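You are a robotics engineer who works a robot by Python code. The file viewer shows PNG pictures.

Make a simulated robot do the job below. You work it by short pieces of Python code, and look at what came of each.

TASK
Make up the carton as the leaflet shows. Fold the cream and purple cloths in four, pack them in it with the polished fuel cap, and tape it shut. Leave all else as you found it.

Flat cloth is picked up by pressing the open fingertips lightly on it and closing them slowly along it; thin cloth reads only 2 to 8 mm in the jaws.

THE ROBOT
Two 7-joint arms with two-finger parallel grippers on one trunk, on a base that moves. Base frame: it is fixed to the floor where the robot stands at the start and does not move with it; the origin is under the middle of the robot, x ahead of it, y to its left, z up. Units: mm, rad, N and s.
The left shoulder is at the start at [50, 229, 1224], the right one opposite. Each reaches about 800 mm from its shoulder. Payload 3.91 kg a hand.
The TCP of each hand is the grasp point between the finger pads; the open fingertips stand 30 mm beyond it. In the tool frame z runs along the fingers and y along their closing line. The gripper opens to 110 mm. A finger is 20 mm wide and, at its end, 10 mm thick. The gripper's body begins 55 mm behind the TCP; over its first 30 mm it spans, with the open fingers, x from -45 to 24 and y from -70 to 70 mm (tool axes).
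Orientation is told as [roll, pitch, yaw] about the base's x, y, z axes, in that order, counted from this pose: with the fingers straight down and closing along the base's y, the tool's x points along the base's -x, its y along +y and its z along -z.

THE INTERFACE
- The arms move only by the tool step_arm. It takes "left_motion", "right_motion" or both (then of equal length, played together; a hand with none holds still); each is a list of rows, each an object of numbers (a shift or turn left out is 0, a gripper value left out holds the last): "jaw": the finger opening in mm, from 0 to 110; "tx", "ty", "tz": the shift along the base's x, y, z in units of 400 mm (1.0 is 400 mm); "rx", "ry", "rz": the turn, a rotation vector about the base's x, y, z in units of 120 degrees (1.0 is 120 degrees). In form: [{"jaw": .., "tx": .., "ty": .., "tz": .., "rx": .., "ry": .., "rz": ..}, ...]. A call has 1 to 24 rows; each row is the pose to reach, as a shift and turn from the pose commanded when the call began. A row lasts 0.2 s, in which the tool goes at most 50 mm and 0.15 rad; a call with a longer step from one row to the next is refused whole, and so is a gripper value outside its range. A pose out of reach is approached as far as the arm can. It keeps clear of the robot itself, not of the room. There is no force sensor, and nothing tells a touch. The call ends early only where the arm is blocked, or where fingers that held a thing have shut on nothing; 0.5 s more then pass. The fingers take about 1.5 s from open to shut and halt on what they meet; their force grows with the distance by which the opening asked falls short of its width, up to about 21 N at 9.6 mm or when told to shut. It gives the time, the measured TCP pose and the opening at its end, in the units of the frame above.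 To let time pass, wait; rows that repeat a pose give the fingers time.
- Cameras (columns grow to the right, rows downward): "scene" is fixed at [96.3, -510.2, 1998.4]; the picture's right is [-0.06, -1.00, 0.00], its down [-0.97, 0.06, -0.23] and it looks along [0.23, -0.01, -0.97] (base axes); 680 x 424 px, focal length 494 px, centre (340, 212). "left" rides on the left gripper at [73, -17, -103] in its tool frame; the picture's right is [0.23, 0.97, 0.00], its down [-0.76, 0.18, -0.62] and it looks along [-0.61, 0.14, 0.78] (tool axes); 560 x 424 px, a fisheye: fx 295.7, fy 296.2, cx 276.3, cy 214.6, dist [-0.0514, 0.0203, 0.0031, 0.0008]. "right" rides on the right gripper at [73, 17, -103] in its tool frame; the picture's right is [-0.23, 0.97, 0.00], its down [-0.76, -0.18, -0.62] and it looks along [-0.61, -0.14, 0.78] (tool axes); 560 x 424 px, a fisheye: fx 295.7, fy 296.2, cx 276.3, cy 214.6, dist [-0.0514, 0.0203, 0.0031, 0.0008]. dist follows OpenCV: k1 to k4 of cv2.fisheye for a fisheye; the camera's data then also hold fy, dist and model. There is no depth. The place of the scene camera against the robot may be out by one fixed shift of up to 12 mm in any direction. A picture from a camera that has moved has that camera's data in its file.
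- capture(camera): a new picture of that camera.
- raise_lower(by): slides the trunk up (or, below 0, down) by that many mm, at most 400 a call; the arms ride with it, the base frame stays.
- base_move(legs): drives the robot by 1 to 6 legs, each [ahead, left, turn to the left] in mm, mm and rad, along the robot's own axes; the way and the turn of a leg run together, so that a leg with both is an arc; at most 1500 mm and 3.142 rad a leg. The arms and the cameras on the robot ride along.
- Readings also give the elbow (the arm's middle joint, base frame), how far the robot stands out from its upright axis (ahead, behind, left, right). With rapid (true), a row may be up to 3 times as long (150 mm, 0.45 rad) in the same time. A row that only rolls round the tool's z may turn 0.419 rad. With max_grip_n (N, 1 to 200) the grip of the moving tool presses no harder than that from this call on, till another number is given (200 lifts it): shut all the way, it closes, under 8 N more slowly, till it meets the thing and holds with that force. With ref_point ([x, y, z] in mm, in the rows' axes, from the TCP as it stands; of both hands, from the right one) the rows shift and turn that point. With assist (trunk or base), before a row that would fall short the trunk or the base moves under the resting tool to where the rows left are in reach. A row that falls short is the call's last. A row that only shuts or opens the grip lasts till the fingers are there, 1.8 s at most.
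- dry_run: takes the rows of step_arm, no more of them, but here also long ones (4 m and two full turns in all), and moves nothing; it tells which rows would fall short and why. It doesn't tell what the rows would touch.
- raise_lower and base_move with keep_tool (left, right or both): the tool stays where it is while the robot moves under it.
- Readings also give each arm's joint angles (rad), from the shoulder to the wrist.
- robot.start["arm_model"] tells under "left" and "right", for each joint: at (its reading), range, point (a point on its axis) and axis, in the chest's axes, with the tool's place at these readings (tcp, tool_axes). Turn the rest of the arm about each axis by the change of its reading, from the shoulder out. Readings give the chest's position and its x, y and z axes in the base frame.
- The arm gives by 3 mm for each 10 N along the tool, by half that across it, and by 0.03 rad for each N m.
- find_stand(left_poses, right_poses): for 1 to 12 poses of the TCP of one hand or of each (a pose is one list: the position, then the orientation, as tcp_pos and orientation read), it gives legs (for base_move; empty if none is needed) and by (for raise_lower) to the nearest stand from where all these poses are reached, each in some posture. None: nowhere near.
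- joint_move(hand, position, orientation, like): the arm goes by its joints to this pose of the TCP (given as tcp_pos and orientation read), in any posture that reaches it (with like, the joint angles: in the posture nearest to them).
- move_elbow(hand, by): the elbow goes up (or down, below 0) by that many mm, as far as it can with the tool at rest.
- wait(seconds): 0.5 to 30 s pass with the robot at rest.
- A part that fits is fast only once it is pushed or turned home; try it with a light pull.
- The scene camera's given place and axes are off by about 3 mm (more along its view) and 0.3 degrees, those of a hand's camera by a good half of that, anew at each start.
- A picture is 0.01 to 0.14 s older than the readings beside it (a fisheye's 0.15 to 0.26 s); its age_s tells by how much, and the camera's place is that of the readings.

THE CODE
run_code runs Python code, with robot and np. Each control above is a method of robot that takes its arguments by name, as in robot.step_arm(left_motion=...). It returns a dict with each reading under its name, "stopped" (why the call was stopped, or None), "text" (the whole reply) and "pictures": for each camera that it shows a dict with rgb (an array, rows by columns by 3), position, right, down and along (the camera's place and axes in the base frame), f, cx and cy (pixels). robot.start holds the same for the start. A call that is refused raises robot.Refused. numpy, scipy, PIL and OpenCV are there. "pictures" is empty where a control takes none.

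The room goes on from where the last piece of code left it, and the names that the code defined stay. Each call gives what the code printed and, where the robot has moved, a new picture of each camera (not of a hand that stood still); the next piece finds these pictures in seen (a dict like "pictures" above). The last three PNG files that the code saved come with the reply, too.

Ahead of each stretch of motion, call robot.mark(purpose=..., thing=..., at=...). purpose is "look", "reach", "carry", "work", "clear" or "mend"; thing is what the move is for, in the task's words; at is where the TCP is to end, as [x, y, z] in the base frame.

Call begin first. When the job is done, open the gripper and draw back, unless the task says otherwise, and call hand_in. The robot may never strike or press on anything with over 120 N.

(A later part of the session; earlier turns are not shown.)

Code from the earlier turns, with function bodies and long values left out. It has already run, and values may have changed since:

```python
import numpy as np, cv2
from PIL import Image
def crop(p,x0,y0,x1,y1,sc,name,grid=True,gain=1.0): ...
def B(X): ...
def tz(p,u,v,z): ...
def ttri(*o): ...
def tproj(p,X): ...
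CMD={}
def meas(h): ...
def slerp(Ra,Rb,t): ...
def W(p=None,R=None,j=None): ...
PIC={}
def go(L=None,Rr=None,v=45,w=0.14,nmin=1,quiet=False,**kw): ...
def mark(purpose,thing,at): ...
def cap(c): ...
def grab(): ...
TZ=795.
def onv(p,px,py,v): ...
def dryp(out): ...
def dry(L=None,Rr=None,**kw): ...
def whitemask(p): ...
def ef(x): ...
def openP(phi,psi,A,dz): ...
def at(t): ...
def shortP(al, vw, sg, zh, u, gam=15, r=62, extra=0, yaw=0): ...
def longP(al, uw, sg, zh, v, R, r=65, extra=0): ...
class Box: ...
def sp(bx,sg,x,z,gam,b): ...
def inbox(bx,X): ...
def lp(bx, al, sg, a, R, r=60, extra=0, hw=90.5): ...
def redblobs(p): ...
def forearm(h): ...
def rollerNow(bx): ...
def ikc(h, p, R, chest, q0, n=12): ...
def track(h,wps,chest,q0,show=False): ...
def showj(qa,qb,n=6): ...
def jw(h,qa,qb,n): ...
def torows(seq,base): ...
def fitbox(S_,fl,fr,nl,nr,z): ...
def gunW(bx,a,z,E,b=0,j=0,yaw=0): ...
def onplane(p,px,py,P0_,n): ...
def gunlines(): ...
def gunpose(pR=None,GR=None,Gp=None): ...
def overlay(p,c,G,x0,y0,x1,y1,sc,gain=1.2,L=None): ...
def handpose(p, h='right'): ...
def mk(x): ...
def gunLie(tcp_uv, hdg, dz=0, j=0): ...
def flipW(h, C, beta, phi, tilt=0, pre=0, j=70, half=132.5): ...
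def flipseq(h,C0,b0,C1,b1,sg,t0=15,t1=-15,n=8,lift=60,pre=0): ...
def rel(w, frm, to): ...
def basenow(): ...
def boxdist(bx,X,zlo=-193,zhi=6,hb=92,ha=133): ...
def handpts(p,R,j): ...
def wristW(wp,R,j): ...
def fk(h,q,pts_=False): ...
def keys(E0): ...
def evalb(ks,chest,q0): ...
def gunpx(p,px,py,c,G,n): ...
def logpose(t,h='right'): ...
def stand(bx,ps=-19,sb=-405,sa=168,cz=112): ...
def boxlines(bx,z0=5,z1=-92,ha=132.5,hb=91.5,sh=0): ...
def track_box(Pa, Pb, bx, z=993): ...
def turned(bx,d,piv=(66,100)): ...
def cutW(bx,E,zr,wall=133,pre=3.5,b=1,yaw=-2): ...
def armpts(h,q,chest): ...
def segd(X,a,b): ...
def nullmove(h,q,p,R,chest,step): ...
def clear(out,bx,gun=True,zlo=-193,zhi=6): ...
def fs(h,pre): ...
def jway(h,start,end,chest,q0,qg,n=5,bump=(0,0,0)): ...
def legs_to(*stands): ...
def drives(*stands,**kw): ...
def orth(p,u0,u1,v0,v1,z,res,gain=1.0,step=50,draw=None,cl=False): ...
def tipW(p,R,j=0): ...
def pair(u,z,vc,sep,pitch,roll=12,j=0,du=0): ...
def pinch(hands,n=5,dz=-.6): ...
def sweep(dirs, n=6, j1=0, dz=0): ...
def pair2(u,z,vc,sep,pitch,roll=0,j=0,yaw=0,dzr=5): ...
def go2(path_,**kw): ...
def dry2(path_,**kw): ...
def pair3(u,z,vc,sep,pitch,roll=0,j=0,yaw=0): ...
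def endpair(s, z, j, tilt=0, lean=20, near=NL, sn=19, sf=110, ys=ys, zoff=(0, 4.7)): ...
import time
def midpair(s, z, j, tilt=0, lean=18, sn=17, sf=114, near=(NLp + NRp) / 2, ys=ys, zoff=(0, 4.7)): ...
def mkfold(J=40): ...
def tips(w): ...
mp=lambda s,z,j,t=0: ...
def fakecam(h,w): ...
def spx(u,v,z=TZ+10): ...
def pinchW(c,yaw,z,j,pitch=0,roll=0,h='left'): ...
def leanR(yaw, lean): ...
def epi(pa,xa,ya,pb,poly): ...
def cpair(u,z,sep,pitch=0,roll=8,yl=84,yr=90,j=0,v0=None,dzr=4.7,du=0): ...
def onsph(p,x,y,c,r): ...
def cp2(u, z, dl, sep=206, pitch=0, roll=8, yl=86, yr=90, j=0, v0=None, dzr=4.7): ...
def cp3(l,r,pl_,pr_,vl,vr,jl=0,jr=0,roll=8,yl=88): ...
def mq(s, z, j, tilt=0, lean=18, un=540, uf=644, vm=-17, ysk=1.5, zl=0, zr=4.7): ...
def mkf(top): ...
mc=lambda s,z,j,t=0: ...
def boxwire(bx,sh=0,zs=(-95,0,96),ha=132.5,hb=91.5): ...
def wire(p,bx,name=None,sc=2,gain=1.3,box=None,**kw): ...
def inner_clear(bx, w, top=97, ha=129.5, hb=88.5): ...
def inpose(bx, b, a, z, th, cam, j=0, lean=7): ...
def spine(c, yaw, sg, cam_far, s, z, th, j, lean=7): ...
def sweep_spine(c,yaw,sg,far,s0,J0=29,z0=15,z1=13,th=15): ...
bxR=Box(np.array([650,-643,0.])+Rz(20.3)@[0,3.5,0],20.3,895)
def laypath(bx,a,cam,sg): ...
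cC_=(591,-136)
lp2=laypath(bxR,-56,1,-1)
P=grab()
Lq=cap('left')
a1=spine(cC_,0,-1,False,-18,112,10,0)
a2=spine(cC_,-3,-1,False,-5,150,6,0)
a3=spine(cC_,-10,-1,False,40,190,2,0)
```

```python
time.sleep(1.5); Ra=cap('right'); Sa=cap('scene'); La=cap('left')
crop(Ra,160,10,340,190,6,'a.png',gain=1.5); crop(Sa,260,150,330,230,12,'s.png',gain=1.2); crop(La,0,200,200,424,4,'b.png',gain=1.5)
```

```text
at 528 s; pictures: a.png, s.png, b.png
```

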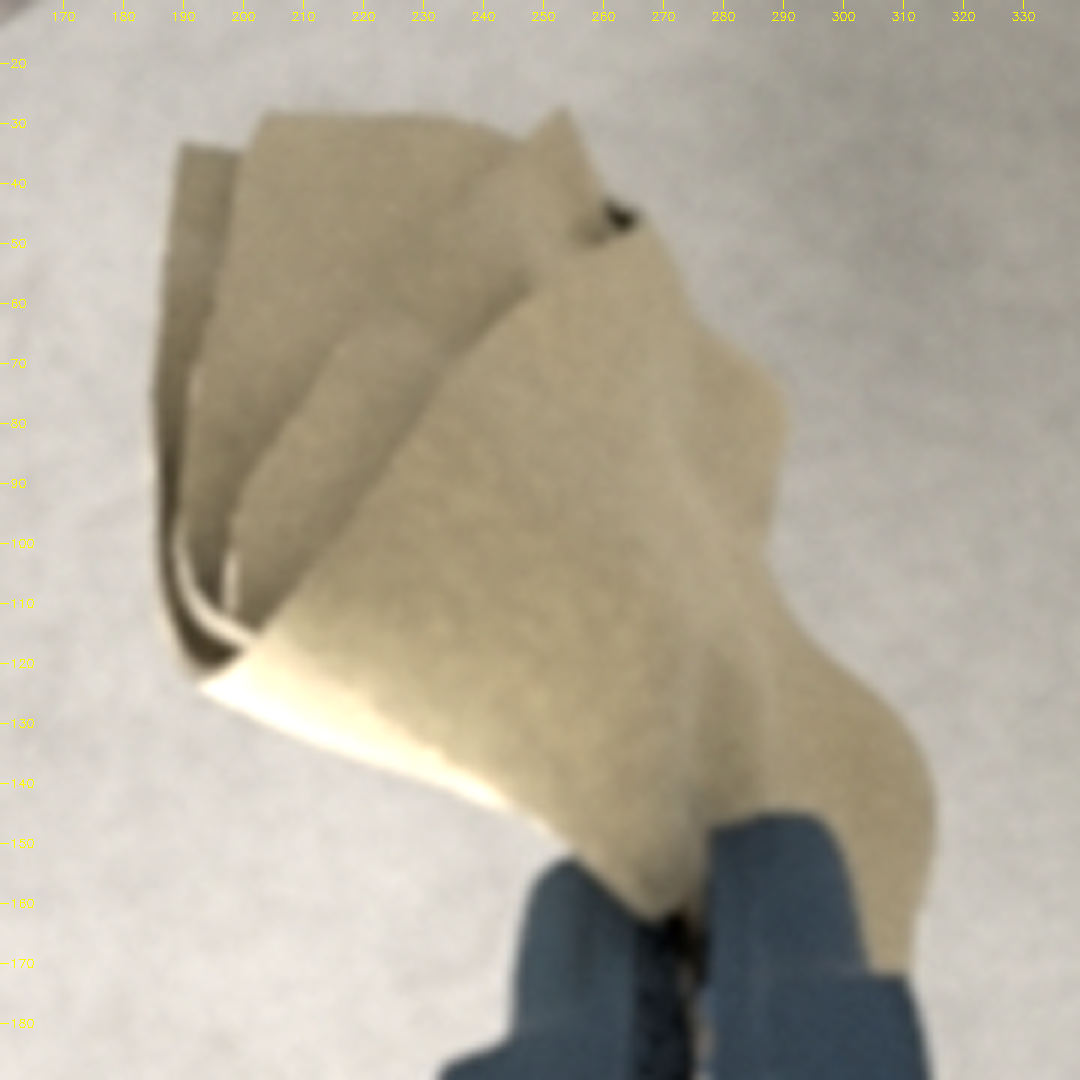

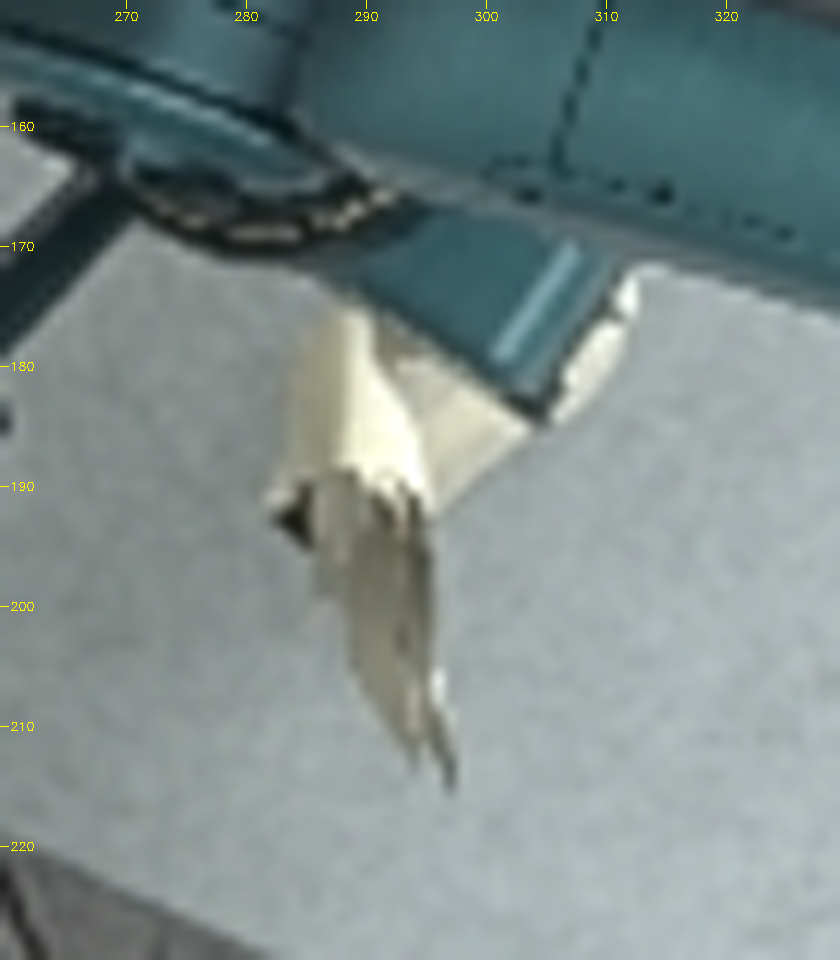

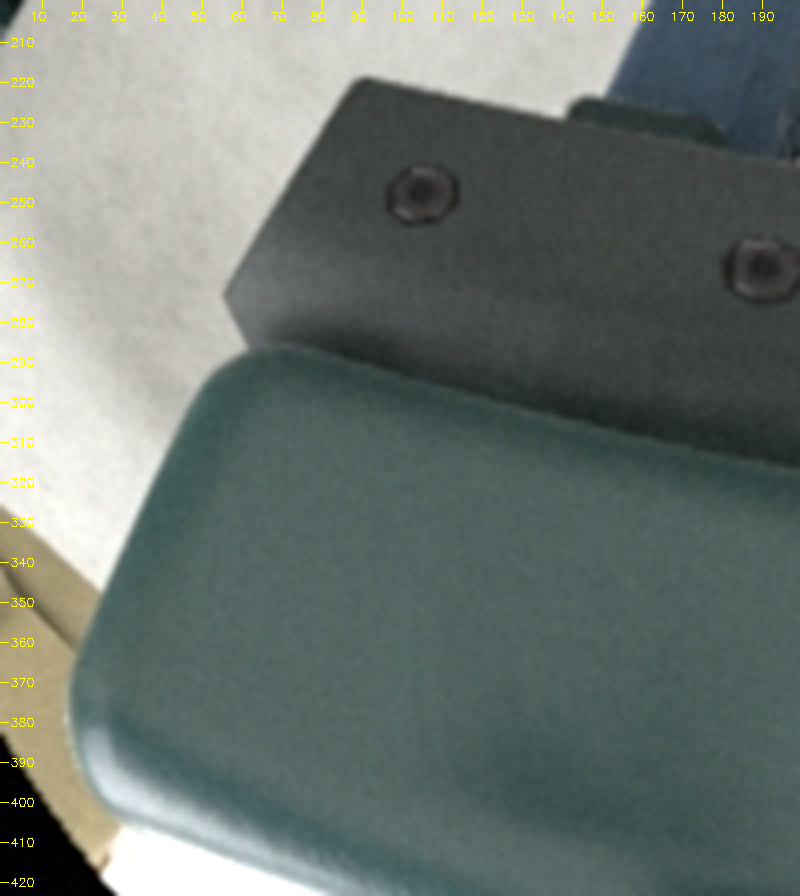

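```python
tip=meas('right')[0]+30*meas('right')[1][:,2]; Rr_=meas('right')[1]; print(tip.round())
Sa2=dict(Sa); Sa2['position']=np.array(Sa['position'])+B([-8,1,5])
for nm,a,b in(('b1',(189,33),(297,215.5)),('b2',(203,29),(294,213.5)),('t2',(253,27),(287,200)),('t1',(266,47),(282.5,194)),('spine near',(193,124),(292,189))):
    X,e=ttri((Ra,*a),(Sa2,*b)); print(nm,X.round(),e,'from tip',(X-tip).round(),np.linalg.norm(X-tip).round())
```

```text
[ 584. -176.  985.]
b1 [ 507. -206.  890.] [0.8 0.8] from tip [-77. -30. -95.] 126.0
b2 [ 509. -196.  885.] [1.1 1.1] from tip [ -75.  -20. -101.] 127.0
t2 [ 529. -165.  877.] [2.4 2.4] from tip [ -55.   11. -109.] 122.0
t1 [ 534. -159.  923.] [2.8 2.8] from tip [-50.  17. -62.] 81.0
spine near [ 534. -191. 1007.] [0.8 0.8] from tip [-50. -15.  22.] 57.0
at 528 s; pictures: none, as the robot has not moved
```

```python
def laypath2(bx,a,cam,sg,lean=10):
    P_=[(-34,335,-6),(-34,220,-6),(-48,156,-13),(-74,130,-24),(-64,110,-23),(-37,90,-15),(-6,60,-2),(22,33,10),(42,16,20)]
    return [inpose(bx,sg*b,a,z,sg*th,cam,0,lean) for b,z,th in P_]
lp2=laypath2(bxR,-62,1,-1)
dense=[(a[0]+(b[0]-a[0])*t,slerp(a[1],b[1],t),0) for a,b in zip(lp2[:-1],lp2[1:]) for t in(0,.5)]+[lp2[-1]]
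print([inner_clear(bxR,w_) for w_ in dense])
pR,RR_=CMD['right']
rr_=[W([600,-300,1110],slerp(RR_,lp2[0][1],.3),0),W([630,-440,1168],slerp(RR_,lp2[0][1],.6),0),W([675,-600,1178],slerp(RR_,lp2[0][1],.9),0),lp2[0]]
t=dry(None,rr_+lp2[1:]); mark('carry','cream cloth',lp2[-1][0])
if 'every row' in t: go(None,rr_,v=36)
```

```text
[155.4, 101.3, 54.7, 35.5, 28.4, 15.5, 2.8, 7.8, 12.8, 12.9, 4.5, 9.5, 15.3, 16.2, 11.4, 9.4, 7.9]
every row is in reach
left p [609.3 212.2 899.2] err [-0.2 -0.3  0.2] rerr [ 0.   0.  -0.1] z [-0.18  0.18 -0.97] x [-0.68  0.69  0.26] w 56.8 q [ 1.27  0.98 -1.48  1.    1.31 -1.52 -0.88] elb [ 355.  123. 1149.]
right p [ 697.3 -682.7 1171.5] err [-0.2 -0.5  0.1] rerr [ 0.  -0.   0.1] z [ 0.16 -0.13 -0.98] x [-0.33  0.93 -0.17] w 3.9 q [ 2.13  1.11 -1.8   1.73  1.66 -1.77  1.95] elb [ 444. -846. 1283.]
base [ 192. -382.] 0.144 chest [ 192. -379. 1203.] out [570.0, 300.0, 570.0, 560.0] t 532.5 stopped None
at 533 s; pictures: scene, right
```

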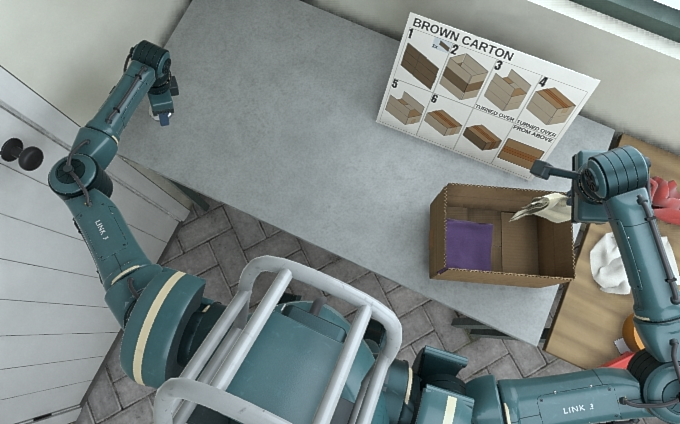

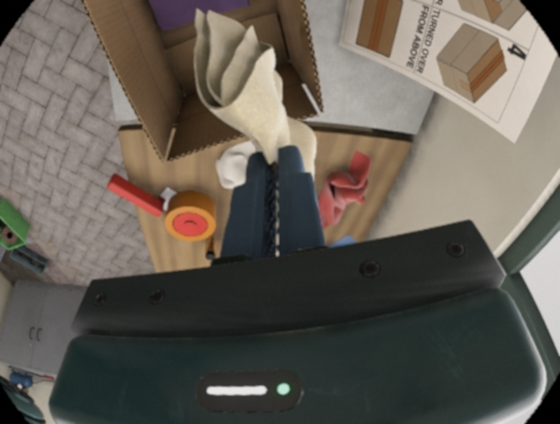

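```python
P_=[(-30,-48,280,-6),(-32,-52,220,-6),(-48,-58,156,-13),(-70,-62,131,-24),(-62,-62,112,-23),(-37,-62,91,-15),(-6,-62,62,-2)]
lp2=[inpose(bxR,-b,a,z,-th,1,0,10) for b,a,z,th in P_]
dense=[(a[0]+(b[0]-a[0])*t,slerp(a[1],b[1],t),0) for a,b in zip(lp2[:-1],lp2[1:]) for t in(0,.5)]+[lp2[-1]]
print([inner_clear(bxR,w_) for w_ in dense])
go(None,lp2,v=[30,30,28,22,22,22,22],w=0.11)
```

```text
[105.3, 78.9, 56.2, 36.5, 28.4, 17.5, 6.8, 10.8, 14.8, 14.4, 4.6, 9.5, 15.3]
left p [609.4 212.  899. ] err [-0.2 -0.5  0. ] rerr [ 0.   0.  -0.1] z [-0.18  0.18 -0.97] x [-0.68  0.69  0.26] w 56.8 q [ 1.27  0.98 -1.48  1.    1.31 -1.52 -0.88] elb [ 355.  123. 1149.]
right p [ 672.2 -691.8  898.6] err [-1.  -0.6  0.1] rerr [-0.   0.1  0. ] z [ 0.09 -0.15 -0.98] x [-0.34  0.93 -0.17] w 3.6 q [ 1.68  1.14 -2.09  1.83  1.32 -1.21  2.12] elb [ 456. -851. 1209.]
base [ 192. -382.] 0.144 chest [ 192. -379. 1203.] out [570.0, 300.0, 570.0, 570.0] t 537.6 stopped None
at 538 s; pictures: scene, right
```

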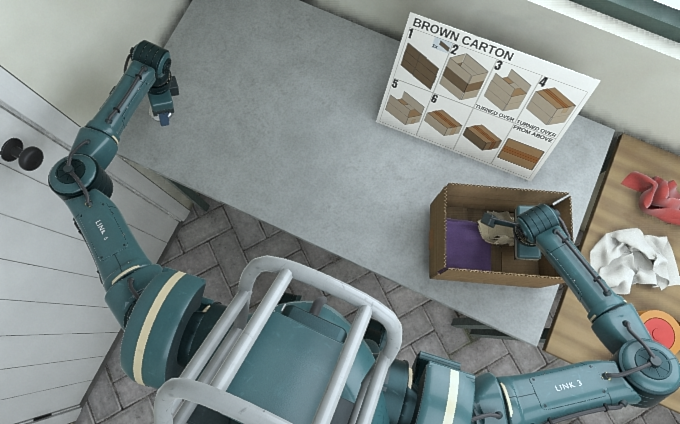

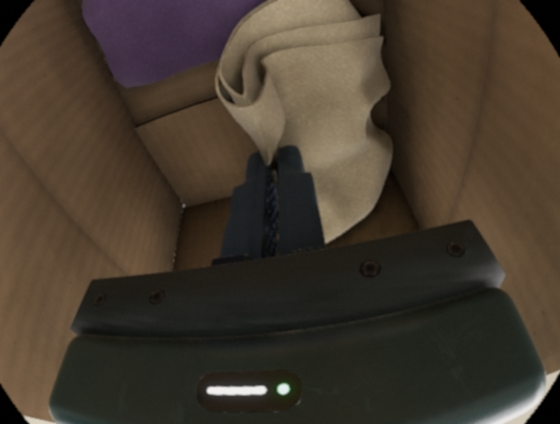

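```python
e2_=[inpose(bxR,-22,-62,36,-10,1,0,10),inpose(bxR,-42,-62,18,-20,1,0,10)]; print([inner_clear(bxR,w_) for w_ in e2_])
go(None,e2_,v=20,w=0.1)
```

```text
[11.4, 7.9]
left p [609.2 212.2 899.2] err [-0.3 -0.3  0.2] rerr [ 0.   0.  -0.1] z [-0.18  0.18 -0.97] x [-0.68  0.69  0.26] w 56.8 q [ 1.27  0.98 -1.48  1.    1.31 -1.52 -0.88] elb [ 355.  123. 1149.]
right p [ 638.1 -704.7  852.8] err [-0.5 -0.7  0. ] rerr [-0.1 -0.   0. ] z [-0.26 -0.28 -0.93] x [-0.4   0.9  -0.16] w 3.6 q [ 1.56  0.98 -2.13  1.61  1.52 -1.4   1.98] elb [ 495. -817. 1190.]
base [ 192. -382.] 0.144 chest [ 192. -379. 1203.] out [570.0, 300.0, 570.0, 550.0] t 539.1 stopped None
at 539 s; pictures: scene, right
```

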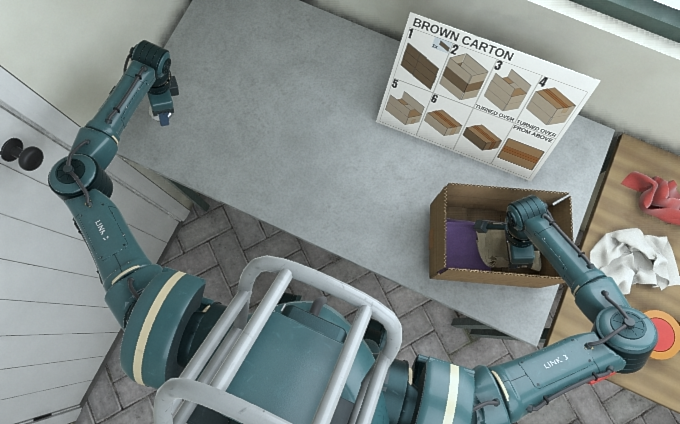

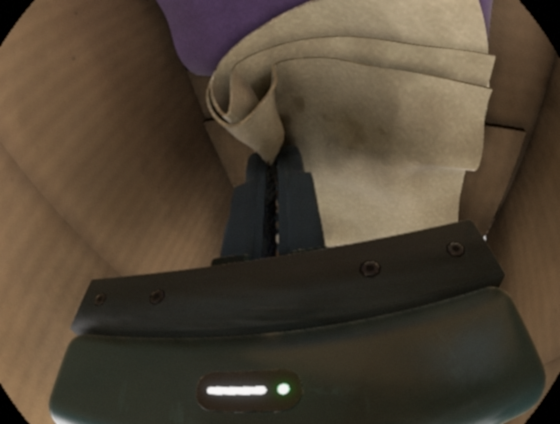

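```python
up=[inpose(bxR,-42,-62,22,-20,1,16,10),inpose(bxR,-42,-62,26,-20,1,30,10),inpose(bxR,-37,-60,50,-17,1,30,9),inpose(bxR,-22,-52,100,-9,1,30,6),inpose(bxR,-8,-48,150,-3,1,30,2)]
print([inner_clear(bxR,w_) for w_ in up])
mark('clear','cream cloth',up[-1][0])
go(None,up,v=[20,20,25,45,45])
```

```text
[7.9, 7.9, 8.0, 12.3, 50.5]
left p [609.4 212.3 899. ] err [-0.1 -0.3  0. ] rerr [ 0.   0.  -0.1] z [-0.18  0.18 -0.97] x [-0.68  0.69  0.26] w 56.8 q [ 1.27  0.98 -1.48  1.    1.31 -1.51 -0.88] elb [ 356.  124. 1150.]
right p [ 659.  -686.2  987.2] err [-0.  -0.2  0.3] rerr [-0.1  0.   0.1] z [-0.04 -0.05 -1.  ] x [-0.35  0.94 -0.04] w 29.7 q [ 1.81  1.22 -1.95  1.85  1.59 -1.46  1.97] elb [ 436. -864. 1227.]
base [ 192. -382.] 0.144 chest [ 193. -379. 1205.] out [570.0, 300.0, 570.0, 580.0] t 541.0 stopped None
at 541 s; pictures: scene, right
```

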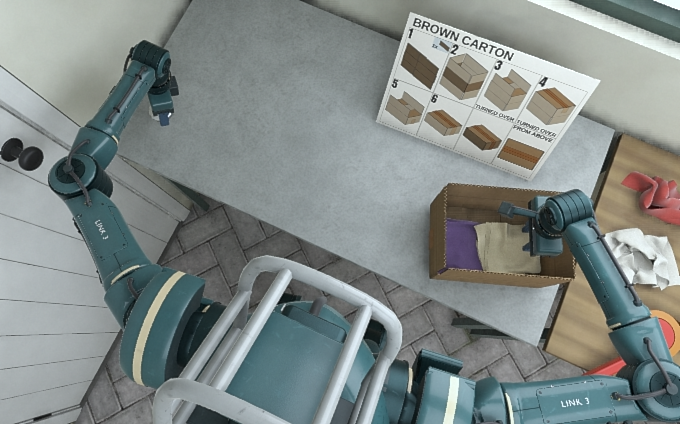

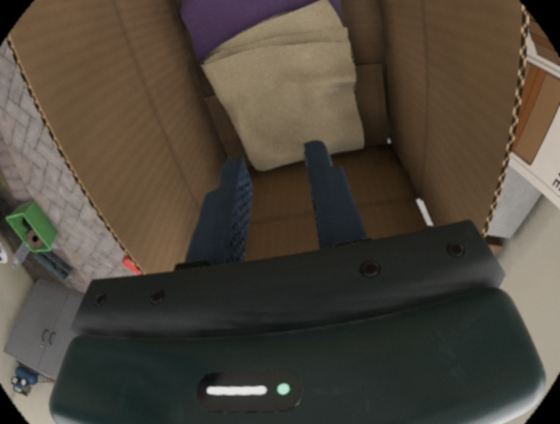

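```python
P=grab(); PCR=P
def boxortho(p,bx,z,res=0.35,b0=-110,b1=110,a0=-150,a1=150,gain=1.6,off=(0,0,0),draw=None,cl=False):
    Bv,Av=np.meshgrid(np.arange(b1,b0,-res),np.arange(a1,a0,-res),indexing='ij')
    X=bx.c+np.stack([Bv,Av,np.zeros_like(Av)],-1)@bx.R.T+[0,0,bx.zh+z]-np.array(off); px=tproj(p,X).astype(np.float32)
    im=np.clip(cv2.remap(p['rgb'],px[...,0],px[...,1],cv2.INTER_CUBIC)*gain,0,255).astype(np.uint8).copy()
    if cl:
        lab=cv2.cvtColor(im,cv2.COLOR_RGB2LAB); lab[...,0]=cv2.createCLAHE(3.0,(3,3)).apply(lab[...,0]); im=cv2.cvtColor(lab,cv2.COLOR_LAB2RGB)
    for b in range(int(np.ceil(b0/50)*50),int(b1),50):
        cv2.putText(im,str(b),(2,int((b1-b)/res)+4),0,.45,(255,255,0),1)
        for a in range(int(np.ceil(a0/50)*50),int(a1),50): cv2.drawMarker(im,(int((a1-a)/res),int((b1-b)/res)),(0,255,255),cv2.MARKER_CROSS,5,1)
    for a in range(int(np.ceil(a0/50)*50),int(a1),50): cv2.putText(im,str(a),(int((a1-a)/res)-12,12),0,.45,(255,255,0),1)
    if draw is not None:
        for b,a in draw: cv2.circle(im,(int((a1-a)/res),int((b1-b)/res)),4,(255,0,0),1)
    return im
Image.fromarray(np.hstack([boxortho(P['right'],bxR,-74,cl=True),boxortho(P['scene'],bxR,-74,off=(-8,1,5),gain=1.3,cl=True)])).save('o.png')
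```

```text
at 541 s; pictures: o.png
```

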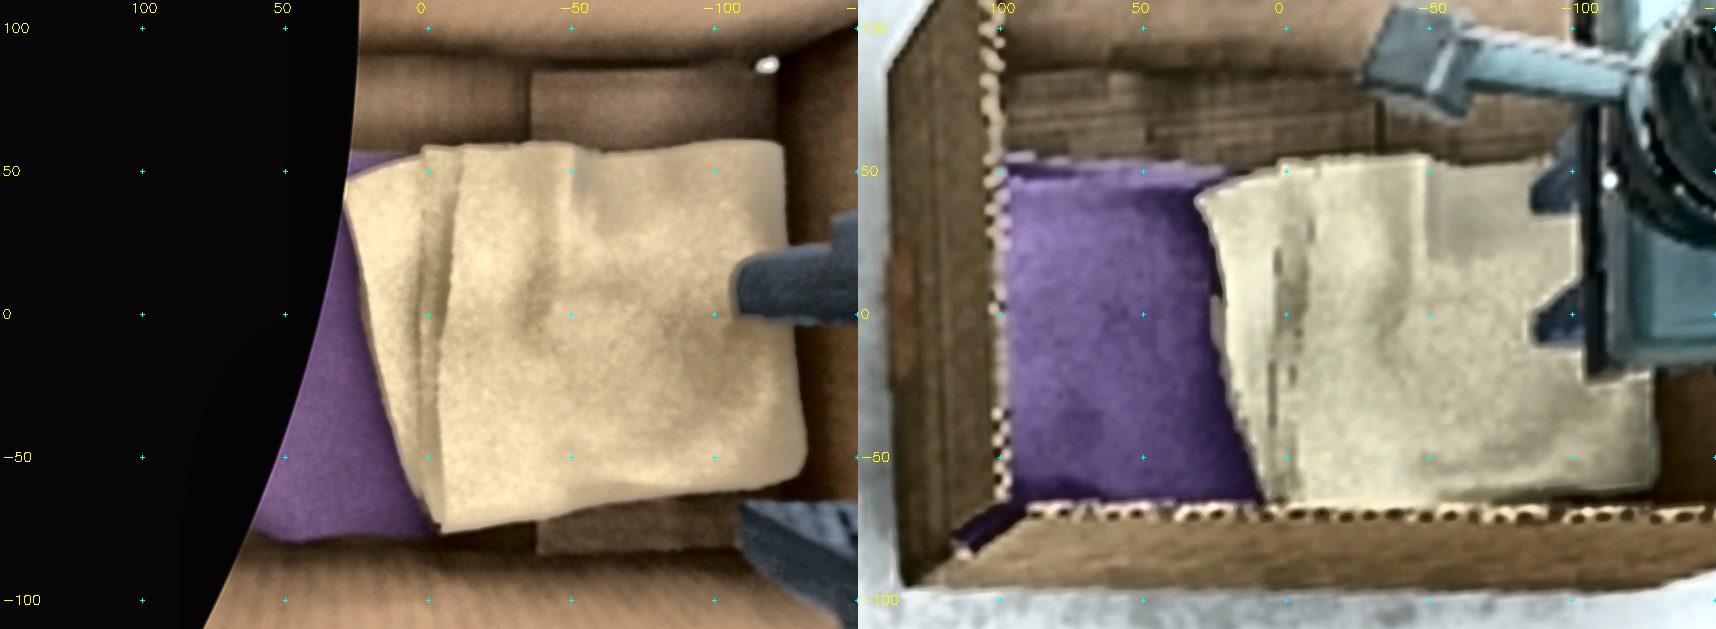

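```python
dn=[inpose(bxR,12,-40,105,6,1,12,4),inpose(bxR,30,-34,50,14,1,0,5),inpose(bxR,37,-32,24,17,1,0,5),inpose(bxR,37,-32,10,17,1,0,5)]
print([inner_clear(bxR,w_) for w_ in dn])
mark('mend','cream cloth',dn[-1][0])
go(None,dn,v=[40,35,20,12])
```

```text
[18.5, 10.6, 8.7, 8.7]
left p [609.3 212.2 899.2] err [-0.2 -0.3  0.2] rerr [ 0.   0.  -0.1] z [-0.18  0.18 -0.97] x [-0.68  0.69  0.26] w 56.8 q [ 1.27  0.98 -1.48  1.    1.31 -1.52 -0.88] elb [ 355.  123. 1149.]
right p [ 684.8 -657.3  846.3] err [-0.7  0.1  0.7] rerr [ 0.3  0.  -0.2] z [ 0.3   0.02 -0.95] x [-0.32  0.94 -0.08] w 0.0 q [ 1.53  1.14 -2.11  1.85  1.07 -0.84  2.33] elb [ 456. -851. 1187.]
base [ 192. -382.] 0.144 chest [ 193. -379. 1203.] out [570.0, 300.0, 570.0, 570.0] t 543.1 stopped None
at 543 s; pictures: scene, right
```

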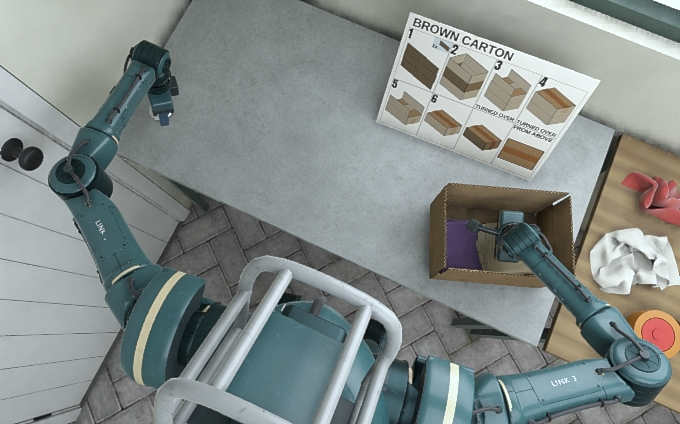

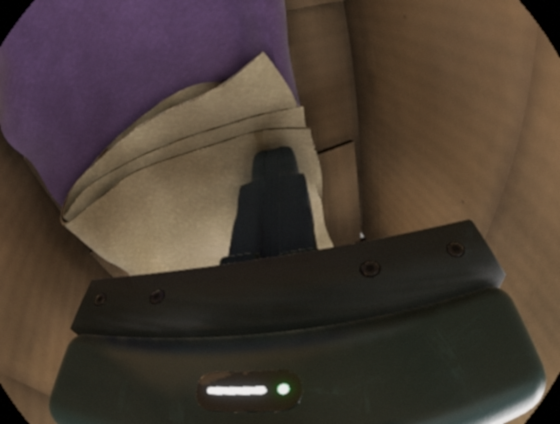

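```python
P0s=grab()
w_=inpose(bxR,36,-18,11,17,1,0,5); mark('mend','cream cloth',w_[0])
go(None,[w_],v=7)
P1s=grab() if False else dict(PIC)
Ra=cap('right')
Image.fromarray(np.hstack([boxortho(q,bxR,-75,res=0.25,b0=-90,b1=90,a0=-80,a1=80,gain=1.8) for q in(P0s['right'],Ra)])).save('o.png')
```

```text
left p [609.3 212.2 899.1] err [-0.2 -0.3  0.1] rerr [ 0.   0.  -0.1] z [-0.18  0.18 -0.97] x [-0.68  0.69  0.26] w 56.8 q [ 1.27  0.98 -1.48  1.    1.31 -1.52 -0.88] elb [ 355.  123. 1149.]
right p [ 679.2 -645.1  846.6] err [-0.4 -0.4  0. ] rerr [ 0.2 -0.  -0.2] z [ 0.3   0.02 -0.95] x [-0.32  0.94 -0.08] w 0.0 q [ 1.52  1.12 -2.1   1.88  1.03 -0.86  2.38] elb [ 460. -847. 1185.]
base [ 192. -382.] 0.144 chest [ 193. -379. 1203.] out [570.0, 300.0, 570.0, 570.0] t 544.1 stopped None
at 544 s; pictures: scene, right, o.png
```

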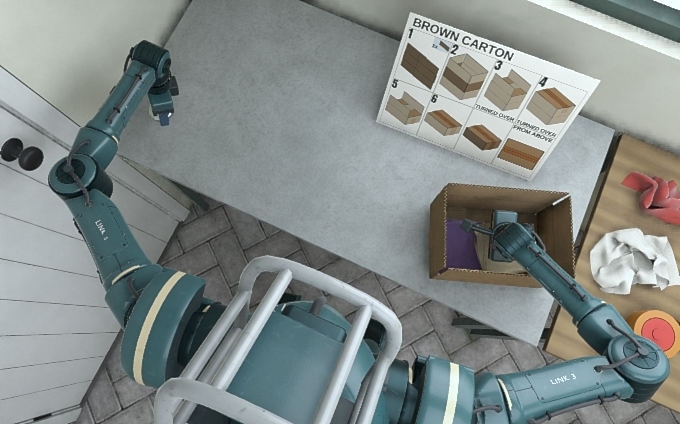

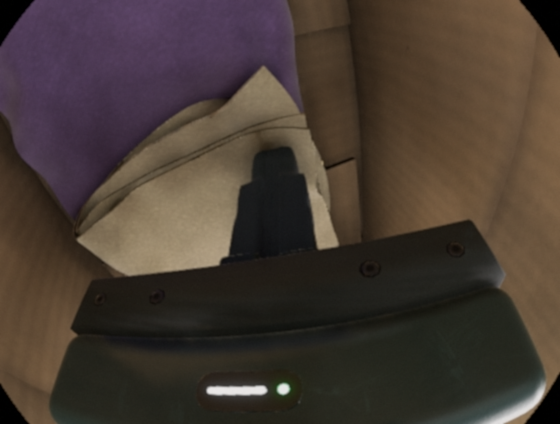

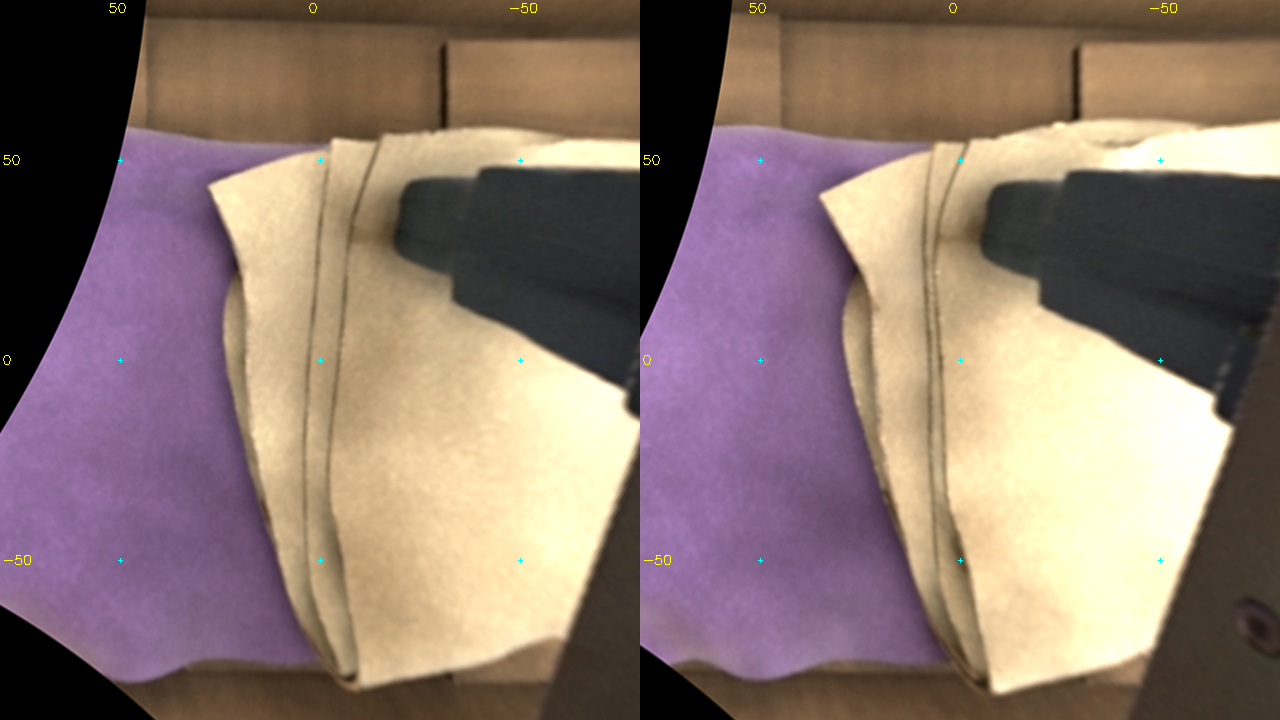

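```python
w_=inpose(bxR,34,-5,15,17,1,0,5); mark('mend','cream cloth',w_[0])
go(None,[w_],v=7)
Rb=cap('right')
Image.fromarray(np.hstack([boxortho(q,bxR,-75,res=0.25,b0=-90,b1=90,a0=-80,a1=80,gain=1.6) for q in(Ra,Rb)])).save('o.png')
```

```text
left p [609.4 212.1 899.1] err [-0.1 -0.4  0.1] rerr [ 0.   0.  -0.1] z [-0.18  0.18 -0.97] x [-0.68  0.69  0.26] w 56.8 q [ 1.27  0.98 -1.48  1.    1.31 -1.52 -0.88] elb [ 355.  123. 1149.]
right p [ 673.  -633.8  850.9] err [-0.3 -0.6  0.3] rerr [ 0.2  0.1 -0.2] z [ 0.3   0.02 -0.95] x [-0.32  0.94 -0.08] w 0.0 q [ 1.52  1.12 -2.09  1.92  1.01 -0.89  2.43] elb [ 462. -846. 1185.]
base [ 192. -382.] 0.144 chest [ 193. -379. 1203.] out [570.0, 300.0, 570.0, 570.0] t 545.1 stopped None
at 545 s; pictures: scene, right, o.png
```

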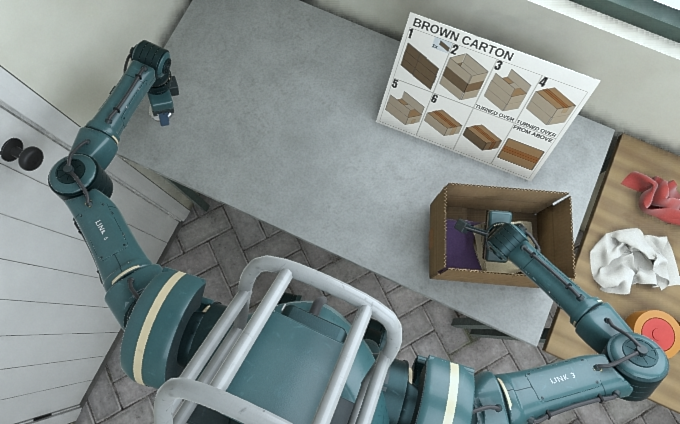

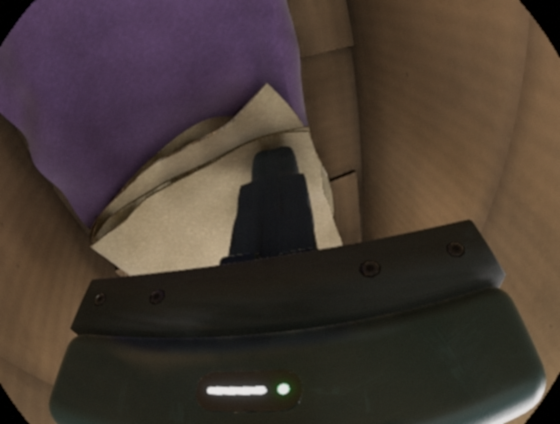

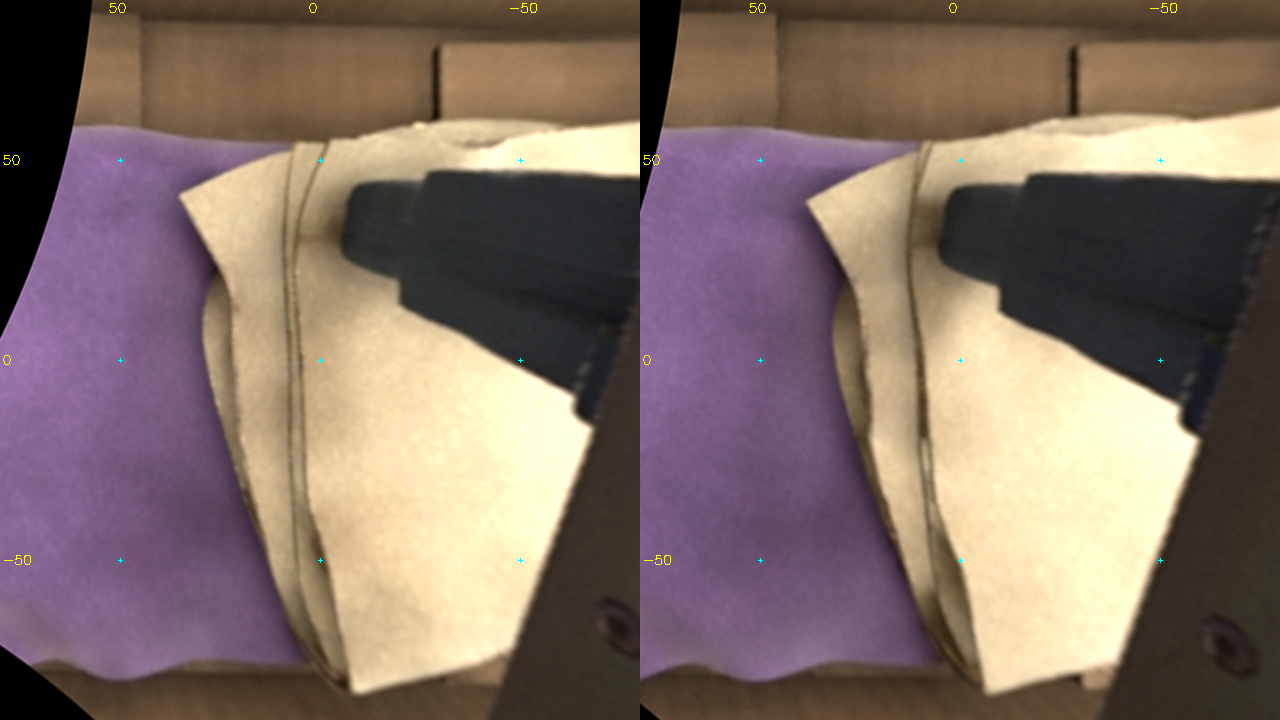

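```python
up=[inpose(bxR,34,-5,35,17,1,0,5),inpose(bxR,22,-15,95,10,1,0,3),inpose(bxR,5,-30,165,3,1,0,0),inpose(bxR,0,-45,225,0,1,0,0)]
print([inner_clear(bxR,w_) for w_ in up]); mark('clear','cream cloth',up[-1][0])
go(None,up,v=[20,40,45,45])
import linecache,re
keys=sorted([k for k in linecache.cache if re.fullmatch(r'code\d+',k)],key=lambda k:int(k[4:]))
print(len(keys),keys[:3],keys[-3:])
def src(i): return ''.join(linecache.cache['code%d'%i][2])
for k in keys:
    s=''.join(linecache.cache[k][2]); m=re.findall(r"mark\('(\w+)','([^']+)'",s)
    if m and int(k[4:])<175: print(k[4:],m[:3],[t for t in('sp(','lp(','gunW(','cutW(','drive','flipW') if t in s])
```

```text
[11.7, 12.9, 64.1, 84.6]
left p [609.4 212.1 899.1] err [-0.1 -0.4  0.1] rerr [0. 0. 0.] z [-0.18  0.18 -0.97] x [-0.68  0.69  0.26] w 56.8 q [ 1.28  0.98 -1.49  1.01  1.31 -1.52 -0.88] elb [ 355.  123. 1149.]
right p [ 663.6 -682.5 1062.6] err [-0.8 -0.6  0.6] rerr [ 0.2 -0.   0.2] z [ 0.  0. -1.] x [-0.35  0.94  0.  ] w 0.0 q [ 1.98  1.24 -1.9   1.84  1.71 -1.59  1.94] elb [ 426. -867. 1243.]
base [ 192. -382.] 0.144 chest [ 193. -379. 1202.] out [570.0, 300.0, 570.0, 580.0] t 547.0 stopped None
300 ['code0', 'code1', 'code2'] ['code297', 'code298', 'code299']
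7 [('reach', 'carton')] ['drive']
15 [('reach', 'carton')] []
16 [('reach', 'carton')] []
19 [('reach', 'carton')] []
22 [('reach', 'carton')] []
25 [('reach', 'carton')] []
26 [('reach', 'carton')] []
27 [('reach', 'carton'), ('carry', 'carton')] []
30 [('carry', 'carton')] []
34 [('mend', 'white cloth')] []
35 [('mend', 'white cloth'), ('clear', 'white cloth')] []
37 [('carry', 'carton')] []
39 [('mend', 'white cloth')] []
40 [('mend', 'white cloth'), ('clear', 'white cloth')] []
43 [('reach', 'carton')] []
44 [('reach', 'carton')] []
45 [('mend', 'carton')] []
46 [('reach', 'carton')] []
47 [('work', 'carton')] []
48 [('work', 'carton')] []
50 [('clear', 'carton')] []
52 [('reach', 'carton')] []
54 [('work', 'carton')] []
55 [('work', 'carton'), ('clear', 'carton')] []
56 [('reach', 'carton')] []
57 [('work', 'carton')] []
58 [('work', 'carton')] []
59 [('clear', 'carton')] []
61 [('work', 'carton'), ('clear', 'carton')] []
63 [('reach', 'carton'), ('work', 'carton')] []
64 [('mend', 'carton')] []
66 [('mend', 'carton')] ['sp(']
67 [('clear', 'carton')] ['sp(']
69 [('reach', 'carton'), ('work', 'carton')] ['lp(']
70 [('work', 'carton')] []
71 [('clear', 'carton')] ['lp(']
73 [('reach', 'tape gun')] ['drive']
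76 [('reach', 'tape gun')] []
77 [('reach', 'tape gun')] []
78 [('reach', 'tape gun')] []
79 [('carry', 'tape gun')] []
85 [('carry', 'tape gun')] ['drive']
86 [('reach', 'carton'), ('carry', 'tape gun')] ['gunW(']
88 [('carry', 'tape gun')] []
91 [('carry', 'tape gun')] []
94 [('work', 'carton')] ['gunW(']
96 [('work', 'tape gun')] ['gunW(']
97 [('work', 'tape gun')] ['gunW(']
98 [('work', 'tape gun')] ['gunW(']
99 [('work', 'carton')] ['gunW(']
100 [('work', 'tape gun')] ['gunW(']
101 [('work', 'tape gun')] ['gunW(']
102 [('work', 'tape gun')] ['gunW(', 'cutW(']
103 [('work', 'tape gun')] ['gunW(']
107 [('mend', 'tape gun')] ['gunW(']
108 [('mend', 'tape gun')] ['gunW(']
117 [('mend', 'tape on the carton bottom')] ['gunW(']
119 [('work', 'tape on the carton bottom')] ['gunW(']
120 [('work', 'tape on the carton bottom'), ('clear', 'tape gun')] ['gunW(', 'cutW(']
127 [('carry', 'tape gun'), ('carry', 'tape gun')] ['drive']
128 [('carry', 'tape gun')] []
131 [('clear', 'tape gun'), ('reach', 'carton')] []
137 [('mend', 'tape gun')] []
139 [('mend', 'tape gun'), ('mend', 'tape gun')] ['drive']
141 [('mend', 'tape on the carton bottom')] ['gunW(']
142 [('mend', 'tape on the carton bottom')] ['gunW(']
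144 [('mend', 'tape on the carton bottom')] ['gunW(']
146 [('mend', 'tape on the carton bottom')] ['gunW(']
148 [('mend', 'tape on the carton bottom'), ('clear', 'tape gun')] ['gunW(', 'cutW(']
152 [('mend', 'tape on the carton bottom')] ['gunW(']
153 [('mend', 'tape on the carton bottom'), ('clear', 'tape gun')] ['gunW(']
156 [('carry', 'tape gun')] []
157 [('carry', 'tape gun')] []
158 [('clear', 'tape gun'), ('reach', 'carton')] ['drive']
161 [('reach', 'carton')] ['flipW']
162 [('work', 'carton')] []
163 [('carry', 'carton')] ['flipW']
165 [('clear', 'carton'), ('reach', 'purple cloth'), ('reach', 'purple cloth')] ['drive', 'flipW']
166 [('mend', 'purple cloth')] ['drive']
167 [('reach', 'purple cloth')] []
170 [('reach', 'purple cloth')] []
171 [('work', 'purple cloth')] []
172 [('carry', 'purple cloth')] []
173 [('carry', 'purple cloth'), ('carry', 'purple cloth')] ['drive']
at 547 s; pictures: scene, right
```

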